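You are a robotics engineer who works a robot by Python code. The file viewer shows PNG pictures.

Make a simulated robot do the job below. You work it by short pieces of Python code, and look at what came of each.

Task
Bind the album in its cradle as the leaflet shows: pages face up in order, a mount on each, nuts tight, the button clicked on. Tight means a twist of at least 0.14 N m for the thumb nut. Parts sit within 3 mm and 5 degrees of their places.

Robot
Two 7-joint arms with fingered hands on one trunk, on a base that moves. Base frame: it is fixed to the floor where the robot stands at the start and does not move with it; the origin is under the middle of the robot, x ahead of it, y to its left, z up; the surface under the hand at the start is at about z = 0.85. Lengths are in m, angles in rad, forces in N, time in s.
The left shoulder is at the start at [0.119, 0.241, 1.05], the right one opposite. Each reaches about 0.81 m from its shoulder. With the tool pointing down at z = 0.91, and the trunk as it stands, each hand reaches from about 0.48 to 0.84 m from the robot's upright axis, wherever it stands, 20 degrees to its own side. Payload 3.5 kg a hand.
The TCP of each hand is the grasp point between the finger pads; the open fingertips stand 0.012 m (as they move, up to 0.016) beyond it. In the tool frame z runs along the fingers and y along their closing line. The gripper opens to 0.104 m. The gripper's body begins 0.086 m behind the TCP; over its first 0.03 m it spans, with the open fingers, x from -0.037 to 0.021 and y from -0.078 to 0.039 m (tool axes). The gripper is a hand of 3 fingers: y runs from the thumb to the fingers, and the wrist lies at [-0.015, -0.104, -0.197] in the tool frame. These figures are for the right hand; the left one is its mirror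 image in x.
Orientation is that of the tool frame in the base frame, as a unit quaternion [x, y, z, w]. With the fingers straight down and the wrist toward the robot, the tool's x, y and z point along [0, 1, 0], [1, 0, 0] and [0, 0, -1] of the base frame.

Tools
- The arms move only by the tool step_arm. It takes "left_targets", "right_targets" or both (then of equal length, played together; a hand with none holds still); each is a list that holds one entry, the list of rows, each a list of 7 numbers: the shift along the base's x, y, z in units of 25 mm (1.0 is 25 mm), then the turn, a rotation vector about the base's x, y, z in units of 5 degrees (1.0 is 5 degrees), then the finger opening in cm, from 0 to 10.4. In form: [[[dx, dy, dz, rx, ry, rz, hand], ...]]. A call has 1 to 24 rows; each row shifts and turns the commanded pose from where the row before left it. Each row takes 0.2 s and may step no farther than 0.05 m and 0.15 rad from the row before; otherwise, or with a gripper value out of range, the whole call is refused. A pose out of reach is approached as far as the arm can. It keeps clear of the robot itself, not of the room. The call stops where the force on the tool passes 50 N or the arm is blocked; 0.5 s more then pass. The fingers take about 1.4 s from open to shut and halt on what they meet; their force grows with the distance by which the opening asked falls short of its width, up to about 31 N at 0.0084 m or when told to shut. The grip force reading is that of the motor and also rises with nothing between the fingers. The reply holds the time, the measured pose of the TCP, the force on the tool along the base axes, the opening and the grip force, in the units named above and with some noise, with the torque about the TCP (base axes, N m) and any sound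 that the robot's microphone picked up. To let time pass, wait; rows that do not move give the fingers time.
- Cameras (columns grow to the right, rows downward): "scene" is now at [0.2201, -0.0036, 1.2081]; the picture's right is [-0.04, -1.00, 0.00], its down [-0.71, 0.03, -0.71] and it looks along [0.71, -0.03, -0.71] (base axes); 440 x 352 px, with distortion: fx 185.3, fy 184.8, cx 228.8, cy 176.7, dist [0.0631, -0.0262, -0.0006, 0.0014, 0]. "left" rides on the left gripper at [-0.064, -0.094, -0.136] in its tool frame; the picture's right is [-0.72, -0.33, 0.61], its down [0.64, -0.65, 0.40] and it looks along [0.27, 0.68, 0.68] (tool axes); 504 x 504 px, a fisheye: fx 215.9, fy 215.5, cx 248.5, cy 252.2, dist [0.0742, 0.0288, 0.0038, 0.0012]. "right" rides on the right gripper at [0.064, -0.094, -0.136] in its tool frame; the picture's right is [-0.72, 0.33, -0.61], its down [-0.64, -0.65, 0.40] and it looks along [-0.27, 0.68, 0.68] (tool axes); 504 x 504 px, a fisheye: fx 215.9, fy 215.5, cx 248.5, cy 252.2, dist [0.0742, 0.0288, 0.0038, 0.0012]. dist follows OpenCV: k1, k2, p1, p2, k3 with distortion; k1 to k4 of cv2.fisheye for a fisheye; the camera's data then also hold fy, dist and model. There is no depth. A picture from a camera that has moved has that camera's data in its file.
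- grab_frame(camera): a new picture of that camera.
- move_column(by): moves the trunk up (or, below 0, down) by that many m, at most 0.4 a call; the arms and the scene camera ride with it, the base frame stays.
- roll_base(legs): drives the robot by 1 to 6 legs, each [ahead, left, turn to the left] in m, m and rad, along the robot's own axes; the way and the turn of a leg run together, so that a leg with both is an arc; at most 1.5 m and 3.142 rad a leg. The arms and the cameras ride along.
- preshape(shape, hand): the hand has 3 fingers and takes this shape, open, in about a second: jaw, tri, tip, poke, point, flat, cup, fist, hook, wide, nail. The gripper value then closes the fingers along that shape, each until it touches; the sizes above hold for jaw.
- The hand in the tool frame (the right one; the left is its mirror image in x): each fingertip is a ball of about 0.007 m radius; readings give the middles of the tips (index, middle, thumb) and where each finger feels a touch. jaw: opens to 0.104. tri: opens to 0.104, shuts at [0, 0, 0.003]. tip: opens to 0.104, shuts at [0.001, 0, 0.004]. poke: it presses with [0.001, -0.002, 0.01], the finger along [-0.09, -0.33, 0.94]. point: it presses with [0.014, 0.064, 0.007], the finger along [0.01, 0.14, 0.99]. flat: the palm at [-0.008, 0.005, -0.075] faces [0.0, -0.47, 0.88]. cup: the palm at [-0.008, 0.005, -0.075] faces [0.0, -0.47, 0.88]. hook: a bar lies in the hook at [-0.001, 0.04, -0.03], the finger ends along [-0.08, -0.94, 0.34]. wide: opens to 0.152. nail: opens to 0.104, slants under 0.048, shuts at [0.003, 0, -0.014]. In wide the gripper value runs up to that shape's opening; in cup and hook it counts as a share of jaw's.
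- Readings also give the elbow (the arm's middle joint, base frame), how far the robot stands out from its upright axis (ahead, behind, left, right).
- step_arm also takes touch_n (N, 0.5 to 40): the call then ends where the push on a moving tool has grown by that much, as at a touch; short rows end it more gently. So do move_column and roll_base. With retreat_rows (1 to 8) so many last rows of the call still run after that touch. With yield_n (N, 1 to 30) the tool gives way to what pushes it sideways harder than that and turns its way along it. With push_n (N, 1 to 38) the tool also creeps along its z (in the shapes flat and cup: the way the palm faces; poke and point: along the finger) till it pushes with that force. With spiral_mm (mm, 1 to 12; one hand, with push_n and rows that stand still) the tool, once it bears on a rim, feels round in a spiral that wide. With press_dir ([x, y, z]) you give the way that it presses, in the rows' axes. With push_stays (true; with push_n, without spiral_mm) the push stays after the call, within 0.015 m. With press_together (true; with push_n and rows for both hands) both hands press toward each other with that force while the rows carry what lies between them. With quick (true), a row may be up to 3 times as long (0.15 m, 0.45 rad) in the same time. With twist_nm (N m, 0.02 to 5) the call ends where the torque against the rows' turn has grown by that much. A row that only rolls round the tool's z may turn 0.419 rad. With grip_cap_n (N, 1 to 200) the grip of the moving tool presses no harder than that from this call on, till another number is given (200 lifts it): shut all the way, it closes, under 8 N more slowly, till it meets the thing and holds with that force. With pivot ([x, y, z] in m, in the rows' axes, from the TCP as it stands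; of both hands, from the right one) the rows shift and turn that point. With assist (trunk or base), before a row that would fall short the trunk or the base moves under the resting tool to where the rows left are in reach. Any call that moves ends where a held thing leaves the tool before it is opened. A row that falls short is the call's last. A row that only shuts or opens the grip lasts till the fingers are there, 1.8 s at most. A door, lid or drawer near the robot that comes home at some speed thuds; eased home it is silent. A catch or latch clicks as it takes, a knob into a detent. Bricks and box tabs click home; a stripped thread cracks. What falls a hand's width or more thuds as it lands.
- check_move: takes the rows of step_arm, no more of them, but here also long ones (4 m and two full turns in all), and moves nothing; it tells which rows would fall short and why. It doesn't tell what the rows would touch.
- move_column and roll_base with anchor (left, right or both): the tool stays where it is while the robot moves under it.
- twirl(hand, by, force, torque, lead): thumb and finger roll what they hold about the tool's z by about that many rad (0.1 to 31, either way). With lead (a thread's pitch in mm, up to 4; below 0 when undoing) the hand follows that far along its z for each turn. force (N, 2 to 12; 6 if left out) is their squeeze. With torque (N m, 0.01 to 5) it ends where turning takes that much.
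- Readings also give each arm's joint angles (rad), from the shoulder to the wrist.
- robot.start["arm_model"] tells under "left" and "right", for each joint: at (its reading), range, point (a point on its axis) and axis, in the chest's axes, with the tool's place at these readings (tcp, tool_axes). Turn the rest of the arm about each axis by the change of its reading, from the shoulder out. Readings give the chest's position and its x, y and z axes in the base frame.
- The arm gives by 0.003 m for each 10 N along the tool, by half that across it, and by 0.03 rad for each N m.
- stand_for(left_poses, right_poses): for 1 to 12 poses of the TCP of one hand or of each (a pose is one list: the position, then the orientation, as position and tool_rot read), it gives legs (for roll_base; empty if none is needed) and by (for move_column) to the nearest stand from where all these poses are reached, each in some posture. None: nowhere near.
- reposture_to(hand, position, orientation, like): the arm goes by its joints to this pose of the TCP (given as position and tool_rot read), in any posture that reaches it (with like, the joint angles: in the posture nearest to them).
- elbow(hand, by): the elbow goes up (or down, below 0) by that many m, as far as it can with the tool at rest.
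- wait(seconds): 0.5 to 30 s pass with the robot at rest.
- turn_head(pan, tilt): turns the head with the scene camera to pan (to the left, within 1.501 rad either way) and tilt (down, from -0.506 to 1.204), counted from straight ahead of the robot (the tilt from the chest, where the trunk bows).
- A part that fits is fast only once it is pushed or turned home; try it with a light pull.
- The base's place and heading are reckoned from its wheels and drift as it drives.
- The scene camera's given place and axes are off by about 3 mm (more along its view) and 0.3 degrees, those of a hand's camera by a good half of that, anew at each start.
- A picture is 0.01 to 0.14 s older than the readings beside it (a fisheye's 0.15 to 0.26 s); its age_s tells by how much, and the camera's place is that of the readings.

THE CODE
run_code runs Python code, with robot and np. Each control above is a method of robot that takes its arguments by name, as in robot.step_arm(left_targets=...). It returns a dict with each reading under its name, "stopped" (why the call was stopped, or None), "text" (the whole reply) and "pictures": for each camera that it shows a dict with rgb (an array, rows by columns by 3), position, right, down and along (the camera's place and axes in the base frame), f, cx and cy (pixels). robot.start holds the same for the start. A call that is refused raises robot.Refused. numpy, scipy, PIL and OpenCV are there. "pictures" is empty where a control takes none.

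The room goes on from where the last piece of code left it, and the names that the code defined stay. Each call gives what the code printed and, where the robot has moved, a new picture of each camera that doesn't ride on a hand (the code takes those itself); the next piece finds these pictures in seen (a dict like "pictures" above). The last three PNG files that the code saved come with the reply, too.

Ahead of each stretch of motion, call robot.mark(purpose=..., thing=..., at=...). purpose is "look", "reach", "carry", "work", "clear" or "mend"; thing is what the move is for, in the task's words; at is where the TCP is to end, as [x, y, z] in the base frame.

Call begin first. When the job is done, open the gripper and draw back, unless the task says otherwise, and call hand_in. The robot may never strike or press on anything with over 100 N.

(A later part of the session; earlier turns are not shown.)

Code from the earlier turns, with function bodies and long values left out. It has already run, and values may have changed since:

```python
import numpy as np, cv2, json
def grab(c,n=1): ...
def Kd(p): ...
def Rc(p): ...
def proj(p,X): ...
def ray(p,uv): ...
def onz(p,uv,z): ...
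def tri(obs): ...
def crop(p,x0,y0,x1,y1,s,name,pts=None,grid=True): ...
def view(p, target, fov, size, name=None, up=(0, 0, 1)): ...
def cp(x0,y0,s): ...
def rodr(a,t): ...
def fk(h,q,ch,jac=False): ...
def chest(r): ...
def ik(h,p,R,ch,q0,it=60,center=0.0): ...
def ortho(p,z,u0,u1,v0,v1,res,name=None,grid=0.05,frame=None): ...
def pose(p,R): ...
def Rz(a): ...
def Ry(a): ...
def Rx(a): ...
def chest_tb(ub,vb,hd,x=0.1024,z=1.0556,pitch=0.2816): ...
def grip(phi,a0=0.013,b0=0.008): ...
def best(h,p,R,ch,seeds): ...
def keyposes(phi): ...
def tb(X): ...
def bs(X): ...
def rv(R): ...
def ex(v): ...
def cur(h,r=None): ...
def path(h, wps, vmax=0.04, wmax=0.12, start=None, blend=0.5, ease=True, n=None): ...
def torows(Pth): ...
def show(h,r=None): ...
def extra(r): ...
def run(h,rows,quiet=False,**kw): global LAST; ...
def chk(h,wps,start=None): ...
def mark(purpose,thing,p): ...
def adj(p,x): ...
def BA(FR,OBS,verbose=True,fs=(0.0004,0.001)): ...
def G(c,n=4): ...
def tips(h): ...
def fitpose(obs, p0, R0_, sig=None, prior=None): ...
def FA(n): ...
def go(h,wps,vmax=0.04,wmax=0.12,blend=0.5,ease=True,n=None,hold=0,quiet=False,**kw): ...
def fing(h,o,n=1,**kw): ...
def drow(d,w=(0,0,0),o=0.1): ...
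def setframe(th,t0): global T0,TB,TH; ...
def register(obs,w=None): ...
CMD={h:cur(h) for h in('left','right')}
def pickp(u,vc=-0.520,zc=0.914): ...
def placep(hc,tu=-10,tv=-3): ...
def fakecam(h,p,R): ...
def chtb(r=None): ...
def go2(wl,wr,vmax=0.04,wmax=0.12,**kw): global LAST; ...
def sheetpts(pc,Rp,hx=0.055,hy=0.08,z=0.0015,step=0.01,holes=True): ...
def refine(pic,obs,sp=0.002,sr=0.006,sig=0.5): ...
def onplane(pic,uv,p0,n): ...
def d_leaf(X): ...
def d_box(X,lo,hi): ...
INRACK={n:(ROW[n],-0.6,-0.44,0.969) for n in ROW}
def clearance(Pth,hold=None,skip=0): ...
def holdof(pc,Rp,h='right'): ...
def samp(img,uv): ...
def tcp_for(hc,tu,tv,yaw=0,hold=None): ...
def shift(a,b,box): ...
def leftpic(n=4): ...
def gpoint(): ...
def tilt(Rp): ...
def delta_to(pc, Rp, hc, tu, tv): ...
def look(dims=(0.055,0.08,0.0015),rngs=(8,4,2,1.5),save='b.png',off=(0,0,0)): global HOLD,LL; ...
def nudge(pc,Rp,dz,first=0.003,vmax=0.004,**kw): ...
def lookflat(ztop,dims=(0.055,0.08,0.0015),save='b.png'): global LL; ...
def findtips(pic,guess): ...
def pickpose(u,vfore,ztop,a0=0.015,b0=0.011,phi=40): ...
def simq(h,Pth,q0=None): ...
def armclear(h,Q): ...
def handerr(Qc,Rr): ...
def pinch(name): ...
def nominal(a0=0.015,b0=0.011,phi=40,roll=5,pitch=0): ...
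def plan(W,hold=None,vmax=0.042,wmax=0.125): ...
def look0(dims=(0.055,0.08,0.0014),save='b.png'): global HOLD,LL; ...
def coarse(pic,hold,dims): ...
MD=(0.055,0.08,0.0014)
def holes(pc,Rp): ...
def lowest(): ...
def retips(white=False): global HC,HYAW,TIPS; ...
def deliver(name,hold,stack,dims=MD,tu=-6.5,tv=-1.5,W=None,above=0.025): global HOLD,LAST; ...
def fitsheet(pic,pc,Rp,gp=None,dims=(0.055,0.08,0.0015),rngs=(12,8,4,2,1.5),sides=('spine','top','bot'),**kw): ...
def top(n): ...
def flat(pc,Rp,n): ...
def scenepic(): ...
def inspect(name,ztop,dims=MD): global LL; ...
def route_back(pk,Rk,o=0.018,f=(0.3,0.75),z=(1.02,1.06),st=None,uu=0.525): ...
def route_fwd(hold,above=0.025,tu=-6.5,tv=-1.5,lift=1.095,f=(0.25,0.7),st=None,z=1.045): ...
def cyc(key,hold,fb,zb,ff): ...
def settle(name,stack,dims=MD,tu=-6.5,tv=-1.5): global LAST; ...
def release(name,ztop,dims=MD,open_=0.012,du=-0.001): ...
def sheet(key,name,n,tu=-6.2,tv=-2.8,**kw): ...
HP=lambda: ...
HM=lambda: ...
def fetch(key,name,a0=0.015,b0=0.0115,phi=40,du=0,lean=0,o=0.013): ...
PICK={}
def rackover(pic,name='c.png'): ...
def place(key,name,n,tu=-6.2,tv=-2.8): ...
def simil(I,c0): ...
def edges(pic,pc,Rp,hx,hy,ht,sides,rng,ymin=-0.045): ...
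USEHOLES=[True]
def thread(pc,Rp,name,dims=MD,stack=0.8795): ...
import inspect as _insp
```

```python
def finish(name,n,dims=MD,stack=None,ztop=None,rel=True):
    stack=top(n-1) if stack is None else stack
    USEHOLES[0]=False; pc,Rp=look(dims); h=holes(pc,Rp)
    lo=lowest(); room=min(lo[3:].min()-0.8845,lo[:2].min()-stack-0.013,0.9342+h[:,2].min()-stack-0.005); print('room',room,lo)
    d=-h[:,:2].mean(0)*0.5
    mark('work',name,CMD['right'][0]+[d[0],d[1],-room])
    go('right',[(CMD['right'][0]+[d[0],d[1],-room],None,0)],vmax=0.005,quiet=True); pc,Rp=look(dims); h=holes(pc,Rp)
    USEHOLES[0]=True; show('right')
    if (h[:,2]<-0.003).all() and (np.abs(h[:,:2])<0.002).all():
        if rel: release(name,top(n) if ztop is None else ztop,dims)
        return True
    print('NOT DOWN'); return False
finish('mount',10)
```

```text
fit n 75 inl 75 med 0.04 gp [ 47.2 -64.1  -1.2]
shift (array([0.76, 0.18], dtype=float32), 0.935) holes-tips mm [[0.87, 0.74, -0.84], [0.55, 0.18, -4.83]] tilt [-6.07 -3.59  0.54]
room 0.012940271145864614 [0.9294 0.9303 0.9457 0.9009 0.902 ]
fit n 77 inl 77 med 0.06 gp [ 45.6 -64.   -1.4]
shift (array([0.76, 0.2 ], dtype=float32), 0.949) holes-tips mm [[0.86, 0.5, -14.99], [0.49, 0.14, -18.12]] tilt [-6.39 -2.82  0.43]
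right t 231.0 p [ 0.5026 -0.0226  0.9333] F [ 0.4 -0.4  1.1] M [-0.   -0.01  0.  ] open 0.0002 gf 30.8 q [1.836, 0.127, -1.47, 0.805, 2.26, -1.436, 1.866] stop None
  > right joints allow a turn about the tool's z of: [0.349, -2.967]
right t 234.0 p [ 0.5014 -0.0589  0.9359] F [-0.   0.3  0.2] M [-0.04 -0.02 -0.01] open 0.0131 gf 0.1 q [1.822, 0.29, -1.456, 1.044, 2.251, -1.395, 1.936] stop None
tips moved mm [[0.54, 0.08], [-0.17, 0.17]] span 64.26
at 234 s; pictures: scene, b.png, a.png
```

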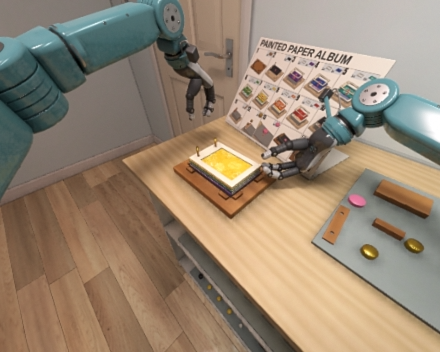

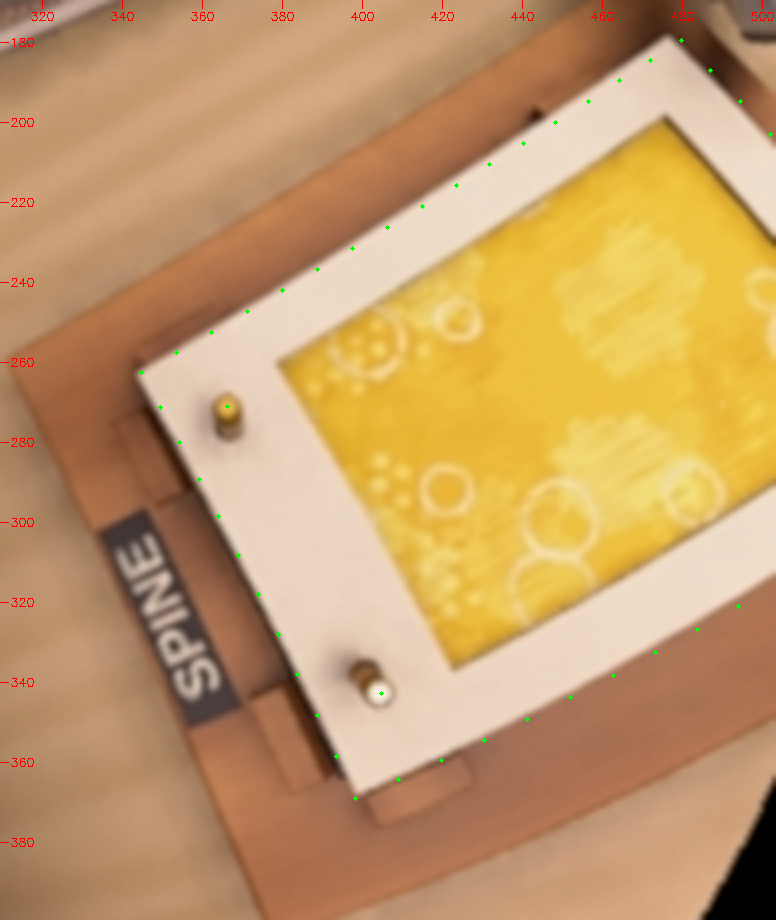

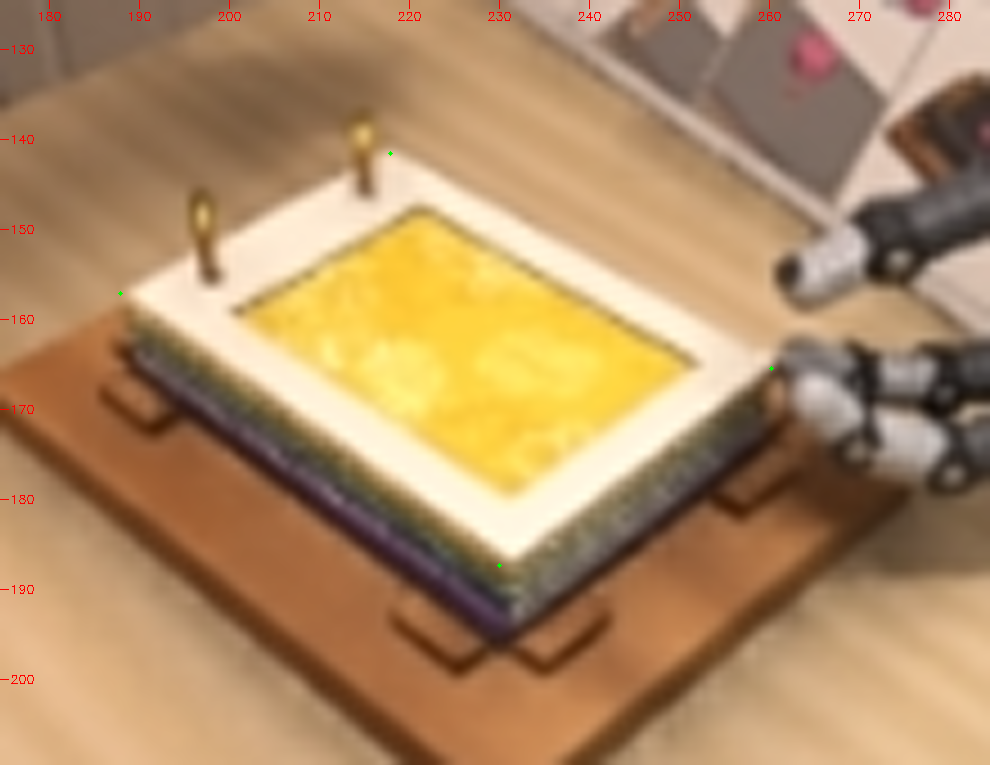

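```python
def edgeover(pic,key,dus,name,box):
    u,vf,vs,zt=INRACK[key]; pts=[]
    for du in dus:
        pts+= [[u+du,v,zt] for v in np.linspace(vf,vs,9)]
    crop(pic,*box,6,name,pts=proj(pic,np.array(pts)))
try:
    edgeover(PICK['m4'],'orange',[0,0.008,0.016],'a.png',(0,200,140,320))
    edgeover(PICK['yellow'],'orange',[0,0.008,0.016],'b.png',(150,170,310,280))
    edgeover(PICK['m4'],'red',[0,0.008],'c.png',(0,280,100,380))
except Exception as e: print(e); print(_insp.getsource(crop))
```

```text
at 234 s; pictures: a.png, b.png, c.png
```

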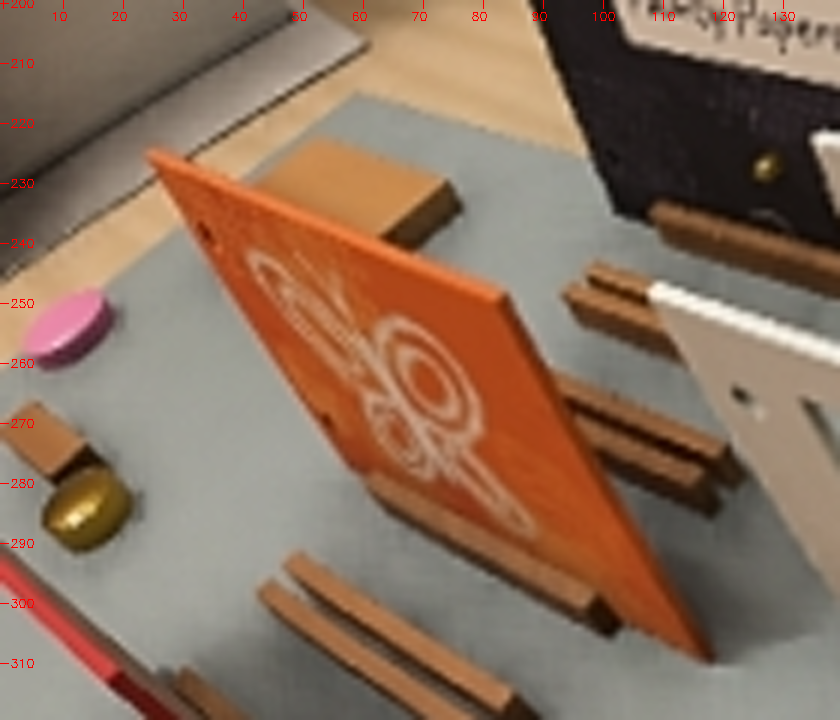

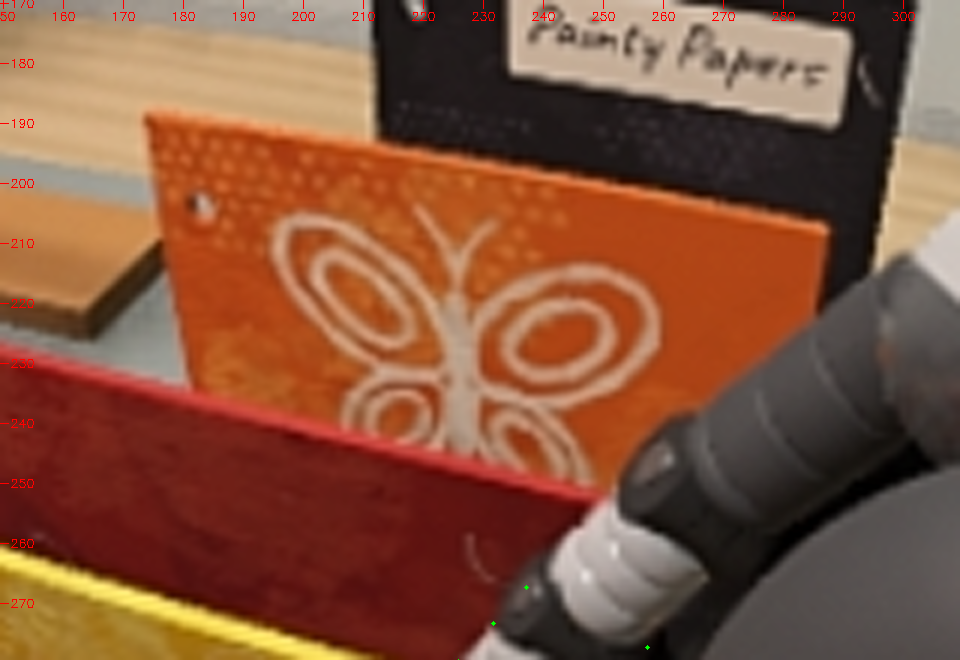

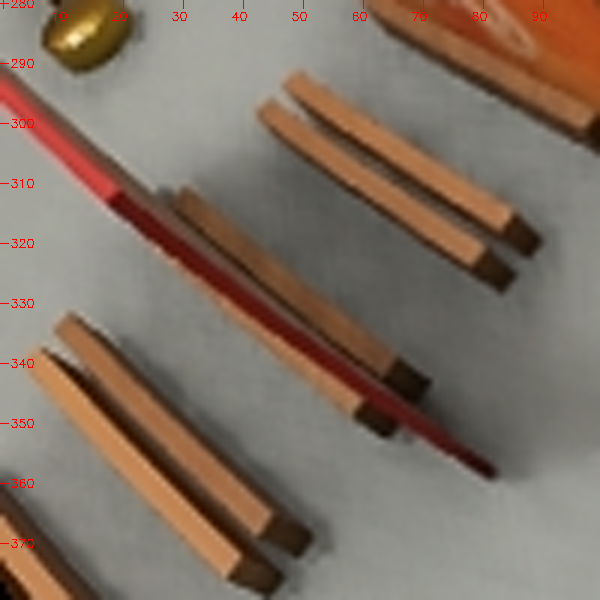

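```python
def onz(pic,uv,z): return tb(onplane(pic,uv,np.array([0,0,z]),np.array([0,0,1.])))
print('orange fore',onz(PICK['m4'],(83.5,248.3),0.969),onz(PICK['yellow'],(287.3,206.8),0.969))
print('orange spine',onz(PICK['m4'],(24.7,224.5),0.969),onz(PICK['yellow'],(174,188.5),0.969))
print('red fore',onz(PICK['m4'],(18.3,311.8),0.969))
print('red spine',onz(PICK['yellow'],(131.5,223.5),0.969))
print('yellow spine',onz(PICK['yellow'],(105,247.5),0.969))
```

```text
orange fore [[ 0.4793 -0.7308  0.969 ]] [[ 0.4823 -0.7297  0.969 ]]
orange spine [[ 0.5163 -0.5748  0.969 ]] [[ 0.5179 -0.5735  0.969 ]]
red fore [[ 0.3933 -0.71    0.969 ]]
red spine [[ 0.4323 -0.5523  0.969 ]]
yellow spine [[ 0.3901 -0.5421  0.969 ]]
at 234 s; pictures: none, as the robot has not moved
```

```python
def onz(pic,uv,z): return onplane(pic,uv,np.array([0,0,z]),np.array([0,0,1.]))[0]
print('orange fore',onz(PICK['m4'],(83.5,248.3),0.969),onz(PICK['yellow'],(287.3,206.8),0.969))
print('orange spine',onz(PICK['m4'],(24.7,224.5),0.969),onz(PICK['yellow'],(174,188.5),0.969))
print('red fore',onz(PICK['m4'],(18.3,311.8),0.969))
print('red spine',onz(PICK['yellow'],(131.5,223.5),0.969))
print('yellow spine',onz(PICK['yellow'],(105,247.5),0.969))
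X,e=tri([(PICK['m4'],np.array((83.5,248.3))),(PICK['yellow'],np.array((287.3,206.8)))]); print(tb(X),e)
X,e=tri([(PICK['m4'],np.array((24.7,224.5))),(PICK['yellow'],np.array((174,188.5)))]); print(tb(X),e)
```

```text
orange fore [ 0.6303 -0.5997  0.969 ] [ 0.633  -0.5979  0.969 ]
orange spine [ 0.6299 -0.4394  0.969 ] [ 0.6311 -0.4377  0.969 ]
red fore [ 0.5418 -0.5995  0.969 ]
red spine [ 0.5429 -0.4371  0.969 ]
yellow spine [ 0.4995 -0.437   0.969 ]
[ 0.6311 -0.5984  0.9691] [array([-0.2, -0.8]), array([0.1, 0.8])]
[ 0.6302 -0.4385  0.9691] [array([-0.1, -0.3]), array([0.1, 0.3])]
at 234 s; pictures: none, as the robot has not moved
```

```python
if fetch('orange','orange page',a0=0.014,b0=0.0108,du=0.0,lean=0.0095,o=0.014): place('orange','orange page',11,tu=-7.0,tv=-2.2)
```

```text
16 rows {'hand-leaf': (0.046, 1), 'hand-rack': (-0.005, 15), 'hand-table': (0.015, 1)} 
 arm {'leaf': (0.082, 0), 'rack': (0.078, 0), 'table': (0.163, 16)}
every row is in reach
right fingertips at the last pose, as now bent (base frame): [[0.747, -0.417, 0.961], [0.75, -0.43, 0.95], [0.72, -0.429, 0.958]]
  > right joints allow a turn about the tool's z of: [1.745, -1.92]
right t 238.3 p [ 0.6193 -0.5877  0.9609] F [0.9 0.6 0.6] M [-0.02 -0.01  0.01] open 0.013 gf 0.1 q [2.211, 2.035, -1.597, 2.026, 1.763, -1.014, 0.693] stop None
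err [-1.8093  0.2779  0.3188] elbow [ 0.2694 -0.824   1.0088]
pinch 0 [[0.0099, 0.0007, 0.004], [-0.0114, 0.0024, 0.0041], [0.0016, -0.0008, 0.0026]] 31.4 0.0 239.4
21 rows {'hand-leaf': (0.043, 21), 'hand-rack': (0.028, 1), 'hand-table': (0.044, 21), 'sheet-leaf': (0.137, 12), 'sheet-rack': (0.02, 8), 'sheet-table': (-0.014, 1)} 
 arm {'leaf': (0.098, 21), 'rack': (0.109, 19), 'table': (0.159, 0)}
every row is in reach
right fingertips at the last pose, as now bent (base frame): [[0.49, 0.107, 0.97], [0.481, 0.089, 0.97], [0.486, 0.1, 0.981]]
  > right_touch: [[0.0063, 0.0019, 0.0039], [-0.0084, 0.0018, 0.0031], [0.0003, -0.0008, 0.0032]]
  > right joints allow a turn about the tool's z of: [0.175, -2.967]
right t 244.3 p [ 0.5013 -0.0206  0.9748] F [-0.8 -0.4 -0.6] M [-0.02 -0.01 -0.01] open 0.0 gf 31.5 q [1.89, 0.12, -1.41, 0.803, 2.239, -1.484, 1.936] stop None
elbow [ 0.4973 -0.3868  1.0666]
coarse [86, 85, 85, 84, 84, 84]
fit n 92 inl 89 med 0.11 gp [ 45.9 -65.7  -0.1]
shift (array([0.64, 0.29], dtype=float32), 0.875) holes-tips mm [[-1.11, 3.39, 20.38], [-0.82, 3.05, 18.25]] tilt [-8.51 -1.93  0.36] hold [ 0.0181 -0.0004  0.0801] [ 0.7538 -1.9795  2.3173]
{'leaf': (0.077, 5), 'rack': (0.087, 5), 'table': (0.189, 5)} (0.022, 5)
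fit n 93 inl 88 med 0.1 gp [ 47.1 -65.3   0.2]
shift (array([0.6 , 0.09], dtype=float32), 0.923) holes-tips mm [[-2.61, -0.02, 4.74], [-2.35, -0.45, 4.65]] tilt [-7.42 -0.08  0.72]
fit n 93 inl 85 med 0.1 gp [ 47.5 -67.5   0.2]
shift (array([0.7 , 0.11], dtype=float32), 0.929) holes-tips mm [[-2.26, -0.16, 3.55], [-1.99, -0.51, 3.07]] tilt [-7.44 -0.43  0.61]
fit n 94 inl 84 med 0.13 gp [ 47.2 -65.3   0.7]
shift (array([0.77, 0.21], dtype=float32), 0.935) holes-tips mm [[-0.55, -0.56, 4.06], [-0.26, -1.14, 2.33]] tilt [-7.56 -1.57  0.66]
fit n 94 inl 89 med 0.1 gp [ 47.3 -66.2   0.4]
shift (array([0.86, 0.17], dtype=float32), 0.931) holes-tips mm [[0.67, -0.24, 4.51], [0.96, -0.26, 2.51]] tilt [-7.99 -1.81  0.12]
fit n 75 inl 75 med 0.11 gp [ 47.  -66.3  -2.5]
shift (array([0.79, 0.23], dtype=float32), 0.931) holes-tips mm [[0.11, 0.44, -3.16], [0.43, 0.47, -5.81]] tilt [-8.13 -2.4  -0.02]
room 0.011205890765799599
fit n 77 inl 77 med 0.1 gp [ 46.5 -66.2  -2. ]
shift (array([0.71, 0.23], dtype=float32), 0.948) holes-tips mm [[0.1, 0.06, -16.26], [0.41, 0.01, -18.71]] tilt [-8.91 -2.22  0.05]
right t 248.8 p [ 0.5024 -0.0247  0.9374] F [-0.1 -0.1  0.6] M [-0.   -0.01  0.01] open 0.0 gf 31.3 q [1.82, 0.171, -1.442, 0.888, 2.227, -1.388, 1.901] stop None
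  > right joints allow a turn about the tool's z of: [0.524, -2.967]
right t 251.6 p [ 0.5024 -0.0598  0.9393] F [ 0.7 -0.5 -0.3] M [ 0.04 -0.01  0.06] open 0.0142 gf 0.0 q [1.806, 0.323, -1.428, 1.101, 2.217, -1.36, 1.958] stop None
tips moved mm [[-0.34, 0.09], [0.13, 0.1]] span 63.79
at 252 s; pictures: scene, c.png, b.png, a.png
```

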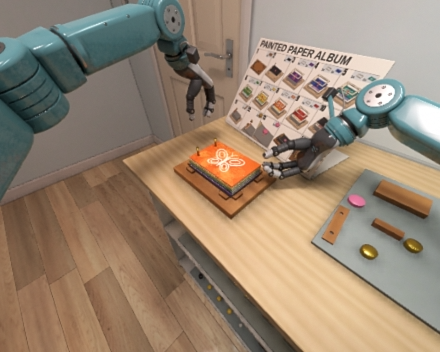

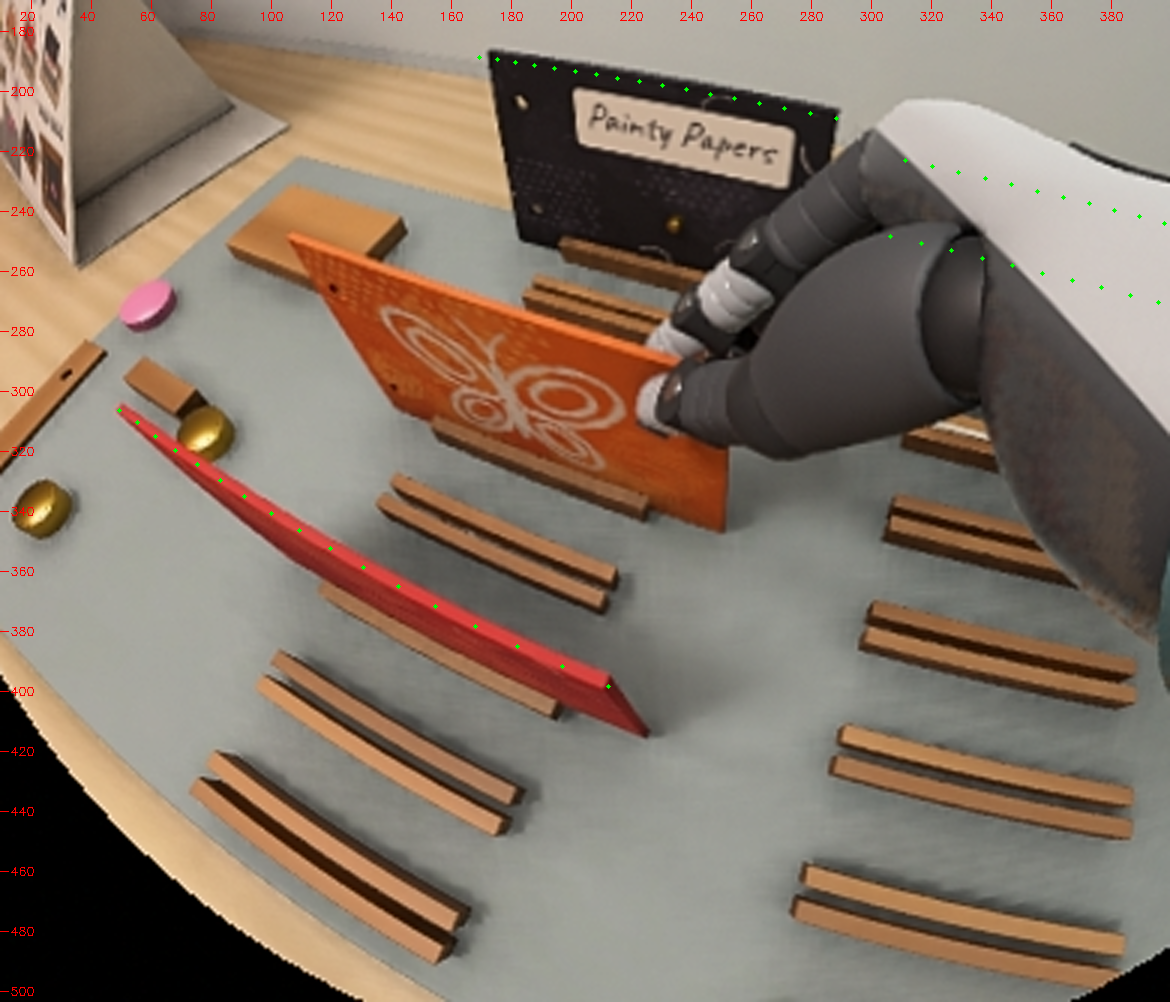

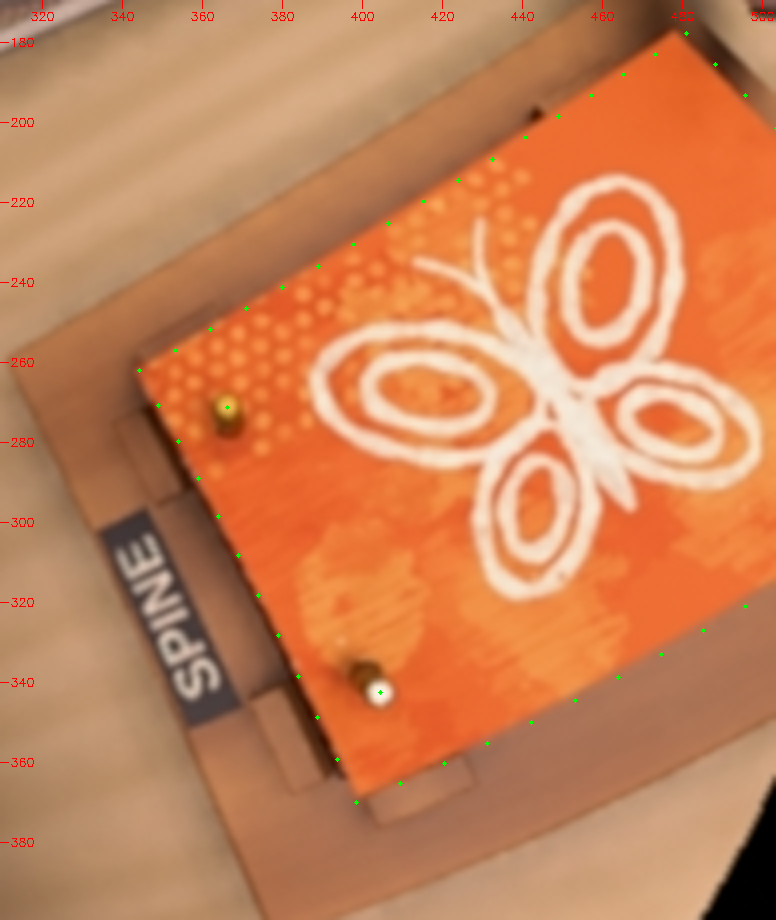

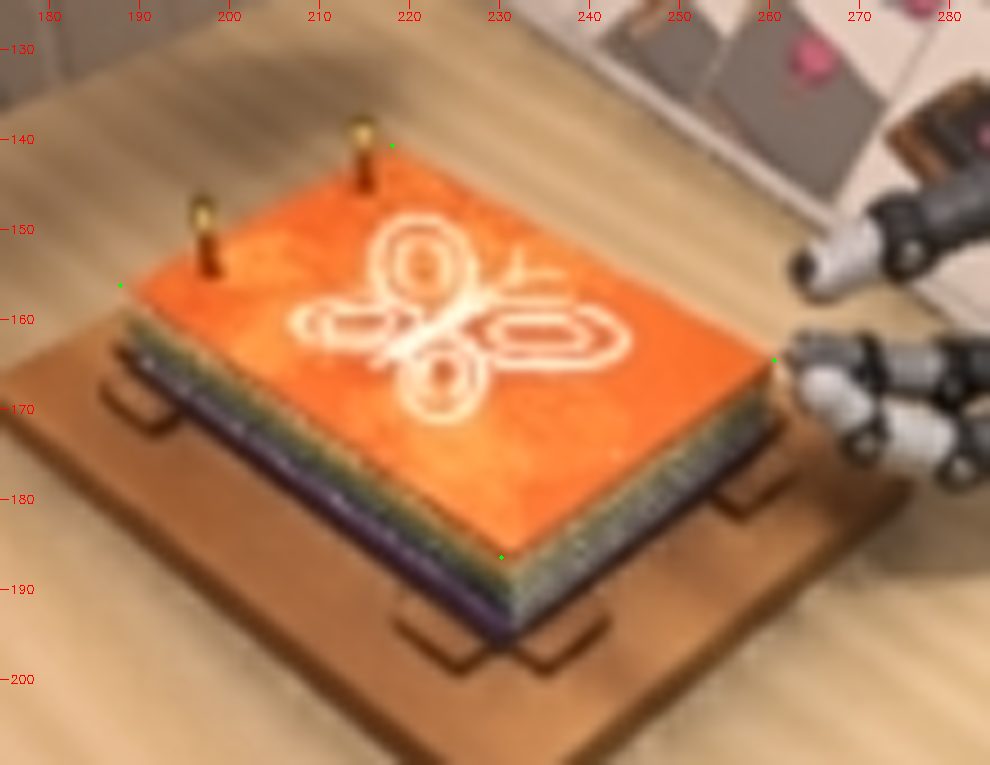

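```python
if fetch('m5','mount'): place('m5','mount',12,tu=-6.8,tv=-2.0)
```

```text
20 rows {'hand-leaf': (0.052, 1), 'hand-rack': (-0.004, 20), 'hand-table': (0.019, 1)} 
 arm {'leaf': (0.091, 0), 'rack': (0.077, 0), 'table': (0.187, 20)}
every row is in reach
right fingertips at the last pose, as now bent (base frame): [[0.854, -0.586, 0.961], [0.858, -0.599, 0.95], [0.829, -0.598, 0.958]]
  > right joints allow a turn about the tool's z of: [1.571, -0.524]
right t 256.5 p [ 0.6873 -0.7762  0.9599] F [-0.3 -0.3  0.2] M [-0.01 -0.02 -0.01] open 0.0122 gf 0.1 q [2.154, 1.803, -1.52, 1.045, 2.094, -1.319, -0.059] stop None
err [0.7104 0.7571 0.0188] elbow [ 0.3318 -0.8083  1.0399]
pinch 0 [[0.0058, -0.0001, 0.0044], [-0.0115, 0.0018, 0.0029], [-0.0001, -0.0032, 0.0022]] 30.9 0.0004 257.6
24 rows {'hand-leaf': (0.051, 24), 'hand-rack': (0.024, 1), 'hand-table': (0.046, 24), 'sheet-leaf': (0.134, 16), 'sheet-rack': (0.03, 12), 'sheet-table': (-0.012, 1)} 
 arm {'leaf': (0.106, 24), 'rack': (0.106, 22), 'table': (0.187, 0)}
every row is in reach
right fingertips at the last pose, as now bent (base frame): [[0.485, 0.101, 0.97], [0.478, 0.085, 0.97], [0.483, 0.096, 0.983]]
  > right_touch: [[0.0061, 0.0011, 0.0029], [-0.0113, 0.0009, 0.0027], [0.0001, -0.0016, 0.0025]]
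  > right joints allow a turn about the tool's z of: [0.175, -2.967]
right t 262.9 p [ 0.5013 -0.021   0.9765] F [ 0.3 -1.1 -0.2] M [-0.05  0.    0.  ] open 0.0001 gf 31.2 q [1.911, 0.106, -1.408, 0.791, 2.213, -1.511, 1.943] stop None
elbow [ 0.4969 -0.3863  1.0716]
coarse [146, 145, 144, 138, 137, 137]
fit n 91 inl 87 med 0.11 gp [ 46.5 -64.7  -1.7]
shift (array([0.95, 0.09], dtype=float32), 0.868) holes-tips mm [[-2.81, 2.61, 29.95], [-2.77, 1.4, 24.42]] tilt [-5.42 -4.98  0.95] hold [ 0.0171 -0.0061  0.0796] [ 2.7586 -1.775  -2.0619]
{'leaf': (0.076, 5), 'rack': (0.101, 5), 'table': (0.193, 5)} (0.021, 5)
fit n 92 inl 87 med 0.06 gp [ 46.7 -65.4  -2.8]
shift (array([0.78, 0.16], dtype=float32), 0.916) holes-tips mm [[-0.85, 0.64, 7.62], [-0.99, 0.24, 4.79]] tilt [-6.66 -2.55  0.4 ]
fit n 75 inl 75 med 0.05 gp [ 45.2 -66.1  -2.9]
shift (array([0.84, 0.27], dtype=float32), 0.931) holes-tips mm [[0.26, 0.82, -4.22], [0.11, 0.44, -6.84]] tilt [-6.59 -2.37  0.4 ]
room 0.002648315766521815
fit n 76 inl 76 med 0.06 gp [ 46.6 -65.1  -3.2]
shift (array([0.83, 0.2 ], dtype=float32), 0.937) holes-tips mm [[-0.3, 0.56, -6.44], [-0.44, 0.13, -9.34]] tilt [-6.74 -2.62  0.42]
right t 266.0 p [ 0.5027 -0.0236  0.941 ] F [ 0.6 -0.4 -0.5] M [-0.03  0.02  0.03] open 0.0001 gf 31.3 q [1.861, 0.112, -1.461, 0.78, 2.255, -1.484, 1.915] stop None
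  > right joints allow a turn about the tool's z of: [0.349, -3.142]
right t 268.9 p [ 0.5012 -0.0608  0.9425] F [ 0.2 -0.7  0.5] M [ 0.02 -0.   -0.02] open 0.0159 gf 0.1 q [1.847, 0.279, -1.447, 1.03, 2.246, -1.443, 1.988] stop None
tips moved mm [[0.34, -0.09], [-0.17, 0.0]] span 64.3
at 269 s; pictures: scene, c.png, b.png, a.png
```

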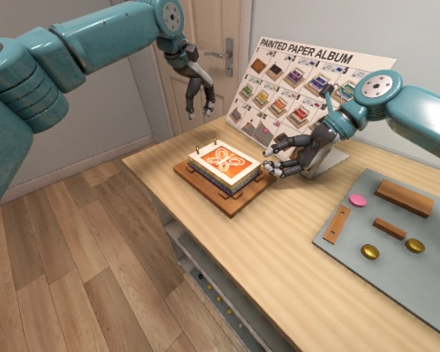

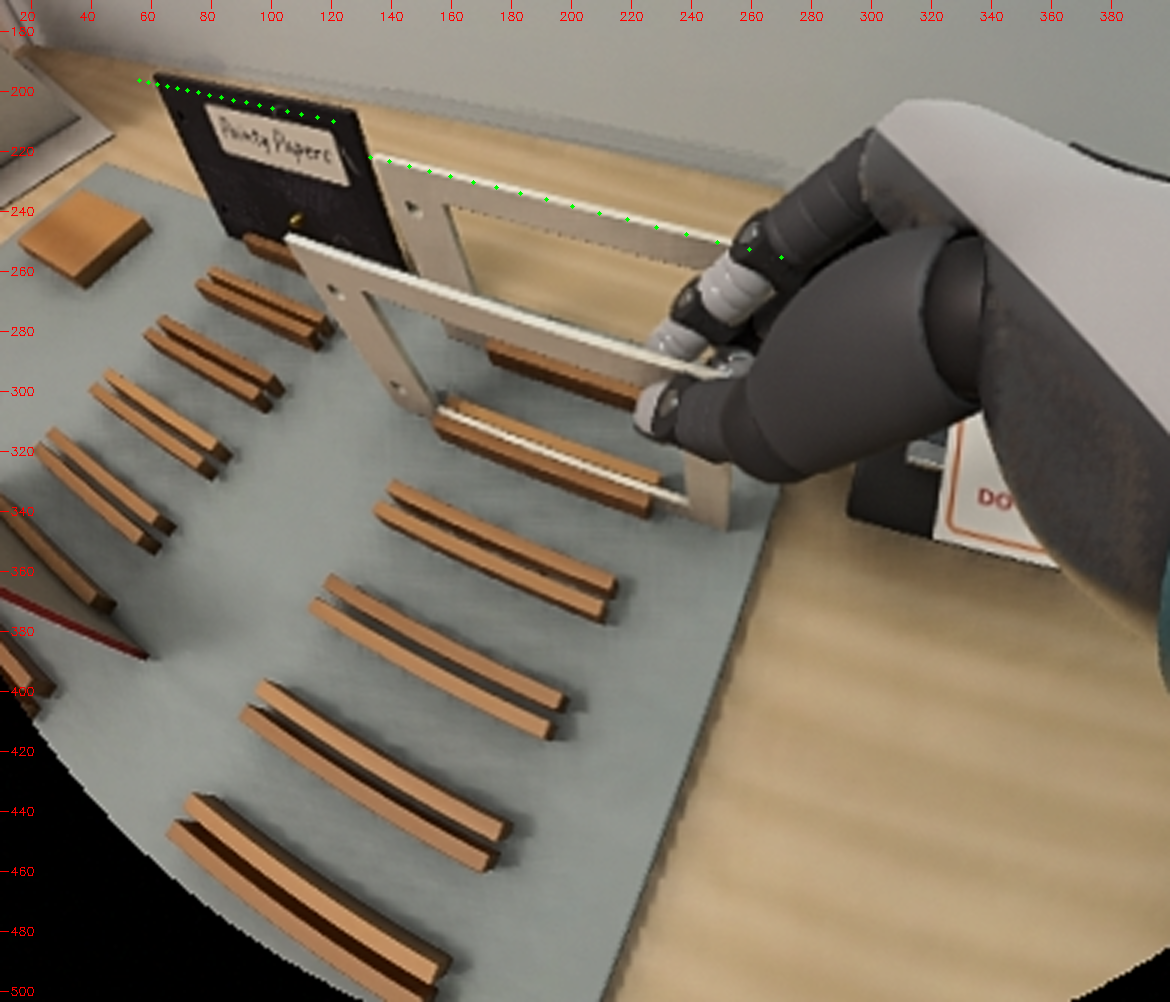

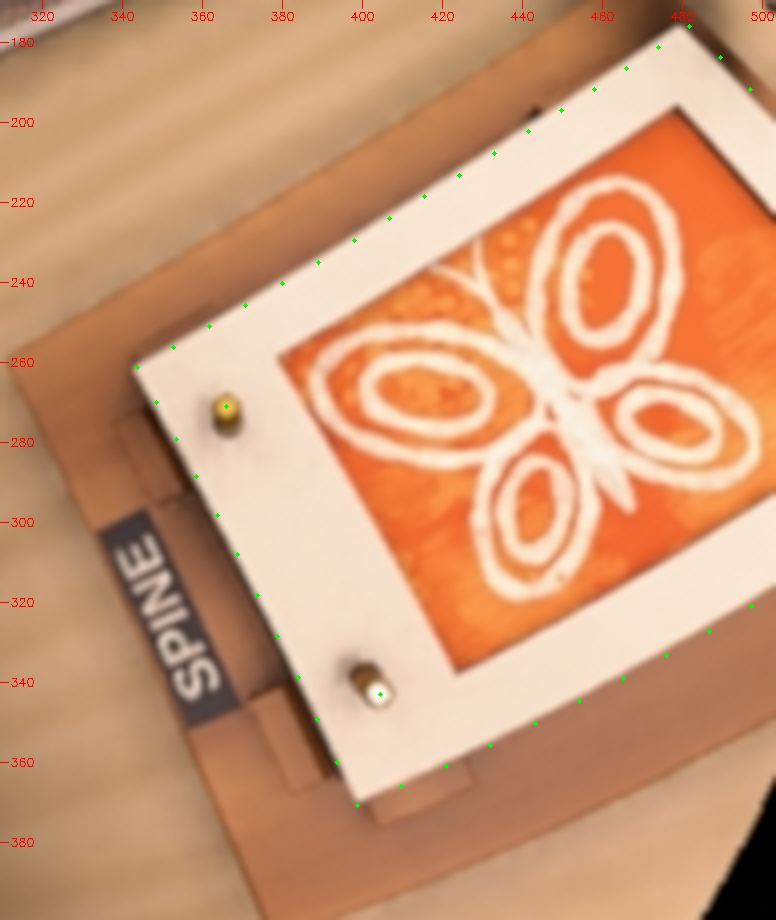

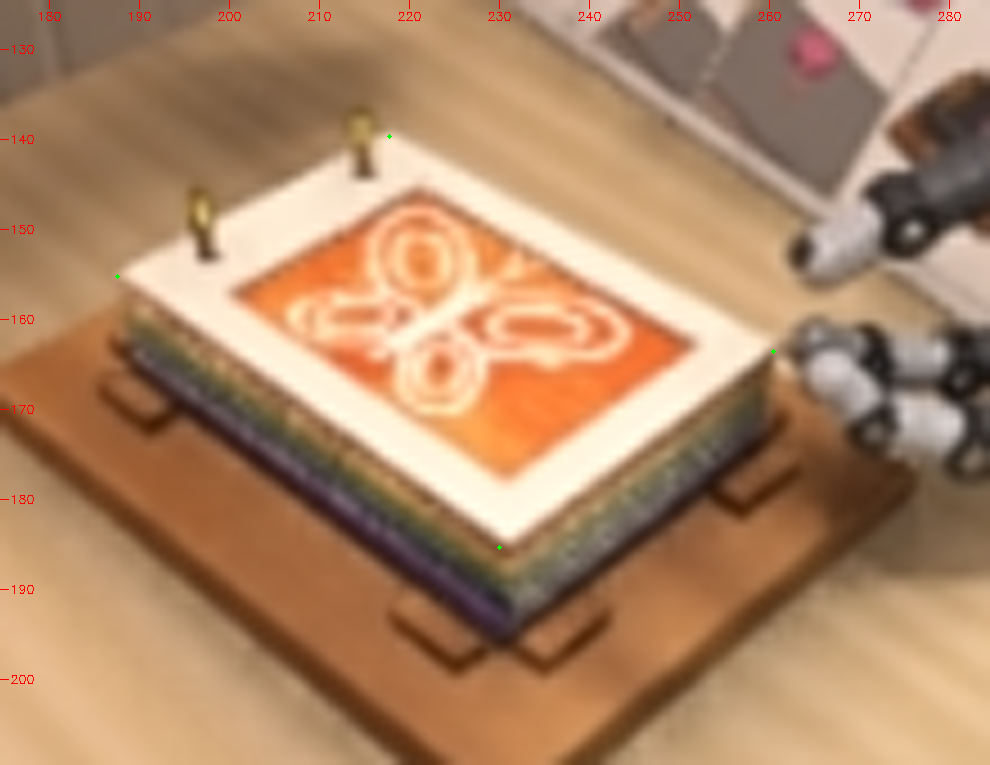

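```python
if fetch('red','red page',a0=0.014,b0=0.011,du=0.0005,lean=0.002): place('red','red page',13,tu=-7.0,tv=-2.0)
```

```text
16 rows {'hand-leaf': (0.049, 1), 'hand-rack': (-0.005, 16), 'hand-table': (0.023, 1)} 
 arm {'leaf': (0.086, 0), 'rack': (0.083, 0), 'table': (0.135, 16)}
every row is in reach
right fingertips at the last pose, as now bent (base frame): [[0.67, -0.435, 0.961], [0.673, -0.448, 0.95], [0.644, -0.447, 0.958]]
  > right joints allow a turn about the tool's z of: [2.967, -2.618]
right t 273.4 p [ 0.5418 -0.5878  0.9596] F [-0.6  0.5 -0.2] M [ 0.03 -0.01  0.01] open 0.013 gf 0.0 q [2.346, 2.278, -1.566, 2.281, 1.756, -1.171, 0.745] stop None
err [ 0.2225  0.1826 -0.7812] elbow [ 0.2059 -0.8159  0.9685]
pinch 0 [[0.007, -0.0003, 0.0037], [-0.0118, -0.0001, 0.0038], [-0.0005, -0.0029, 0.002]] 30.8 0.0 274.3
21 rows {'hand-leaf': (0.043, 21), 'hand-rack': (0.138, 1), 'hand-table': (0.044, 21), 'sheet-leaf': (0.143, 14), 'sheet-rack': (0.187, 1), 'sheet-table': (-0.014, 1)} 
 arm {'leaf': (0.098, 21), 'rack': (0.224, 18), 'table': (0.138, 0)}
every row is in reach
right fingertips at the last pose, as now bent (base frame): [[0.486, 0.104, 0.971], [0.479, 0.089, 0.971], [0.483, 0.1, 0.984]]
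  > right_touch: [[0.007, 0.0018, 0.0034], [-0.0116, -0.0002, 0.0031], [0.0006, -0.0024, 0.0034]]
  > right joints allow a turn about the tool's z of: [0.175, -2.967]
right t 279.2 p [ 0.5025 -0.0207  0.976 ] F [ 0.1  0.5 -0.3] M [-0.03 -0.02 -0.03] open 0.0 gf 30.9 q [1.888, 0.124, -1.398, 0.806, 2.231, -1.484, 1.941] stop None
elbow [ 0.497  -0.3906  1.0696]
coarse [82, 81, 81, 78, 78, 77]
fit n 92 inl 90 med 0.11 gp [ 46.2 -66.4  -0.1]
shift (array([ 0.31, -0.21], dtype=float32), 0.793) holes-tips mm [[2.48, 4.82, 25.36], [2.84, 6.27, 27.72]] tilt [-7.22  2.14 -0.78] hold [ 0.0201 -0.0048  0.0802] [ 4.5437 -0.9527  4.2424]
{'leaf': (0.088, 5), 'rack': (0.241, 5), 'table': (0.196, 5)} (0.032, 5)
fit n 93 inl 81 med 0.14 gp [ 46.6 -65.1  -1.3]
shift (array([0.8 , 0.18], dtype=float32), 0.933) holes-tips mm [[-0.77, -1.59, 8.48], [-0.39, -2.15, 5.27]] tilt [-6.81 -2.9   0.42]
fit n 94 inl 78 med 0.17 gp [ 45.  -64.4  -0.6]
shift (array([0.72, 0.21], dtype=float32), 0.928) holes-tips mm [[0.02, -0.74, 7.28], [0.41, -1.31, 4.04]] tilt [-6.7  -2.93  0.43]
fit n 94 inl 86 med 0.12 gp [ 45.1 -65.1  -1.2]
shift (array([0.82, 0.22], dtype=float32), 0.914) holes-tips mm [[-0.26, 0.58, 7.57], [0.15, 0.06, 3.82]] tilt [-6.29 -3.37  0.36]
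fit n 75 inl 75 med 0.09 gp [ 46.2 -64.9  -2.3]
shift (array([0.82, 0.19], dtype=float32), 0.922) holes-tips mm [[-0.72, 0.99, -0.93], [-0.28, 0.49, -5.12]] tilt [-5.57 -3.78  0.33]
NOT THREADED
at 283 s; pictures: scene, c.png, a.png, b.png
```

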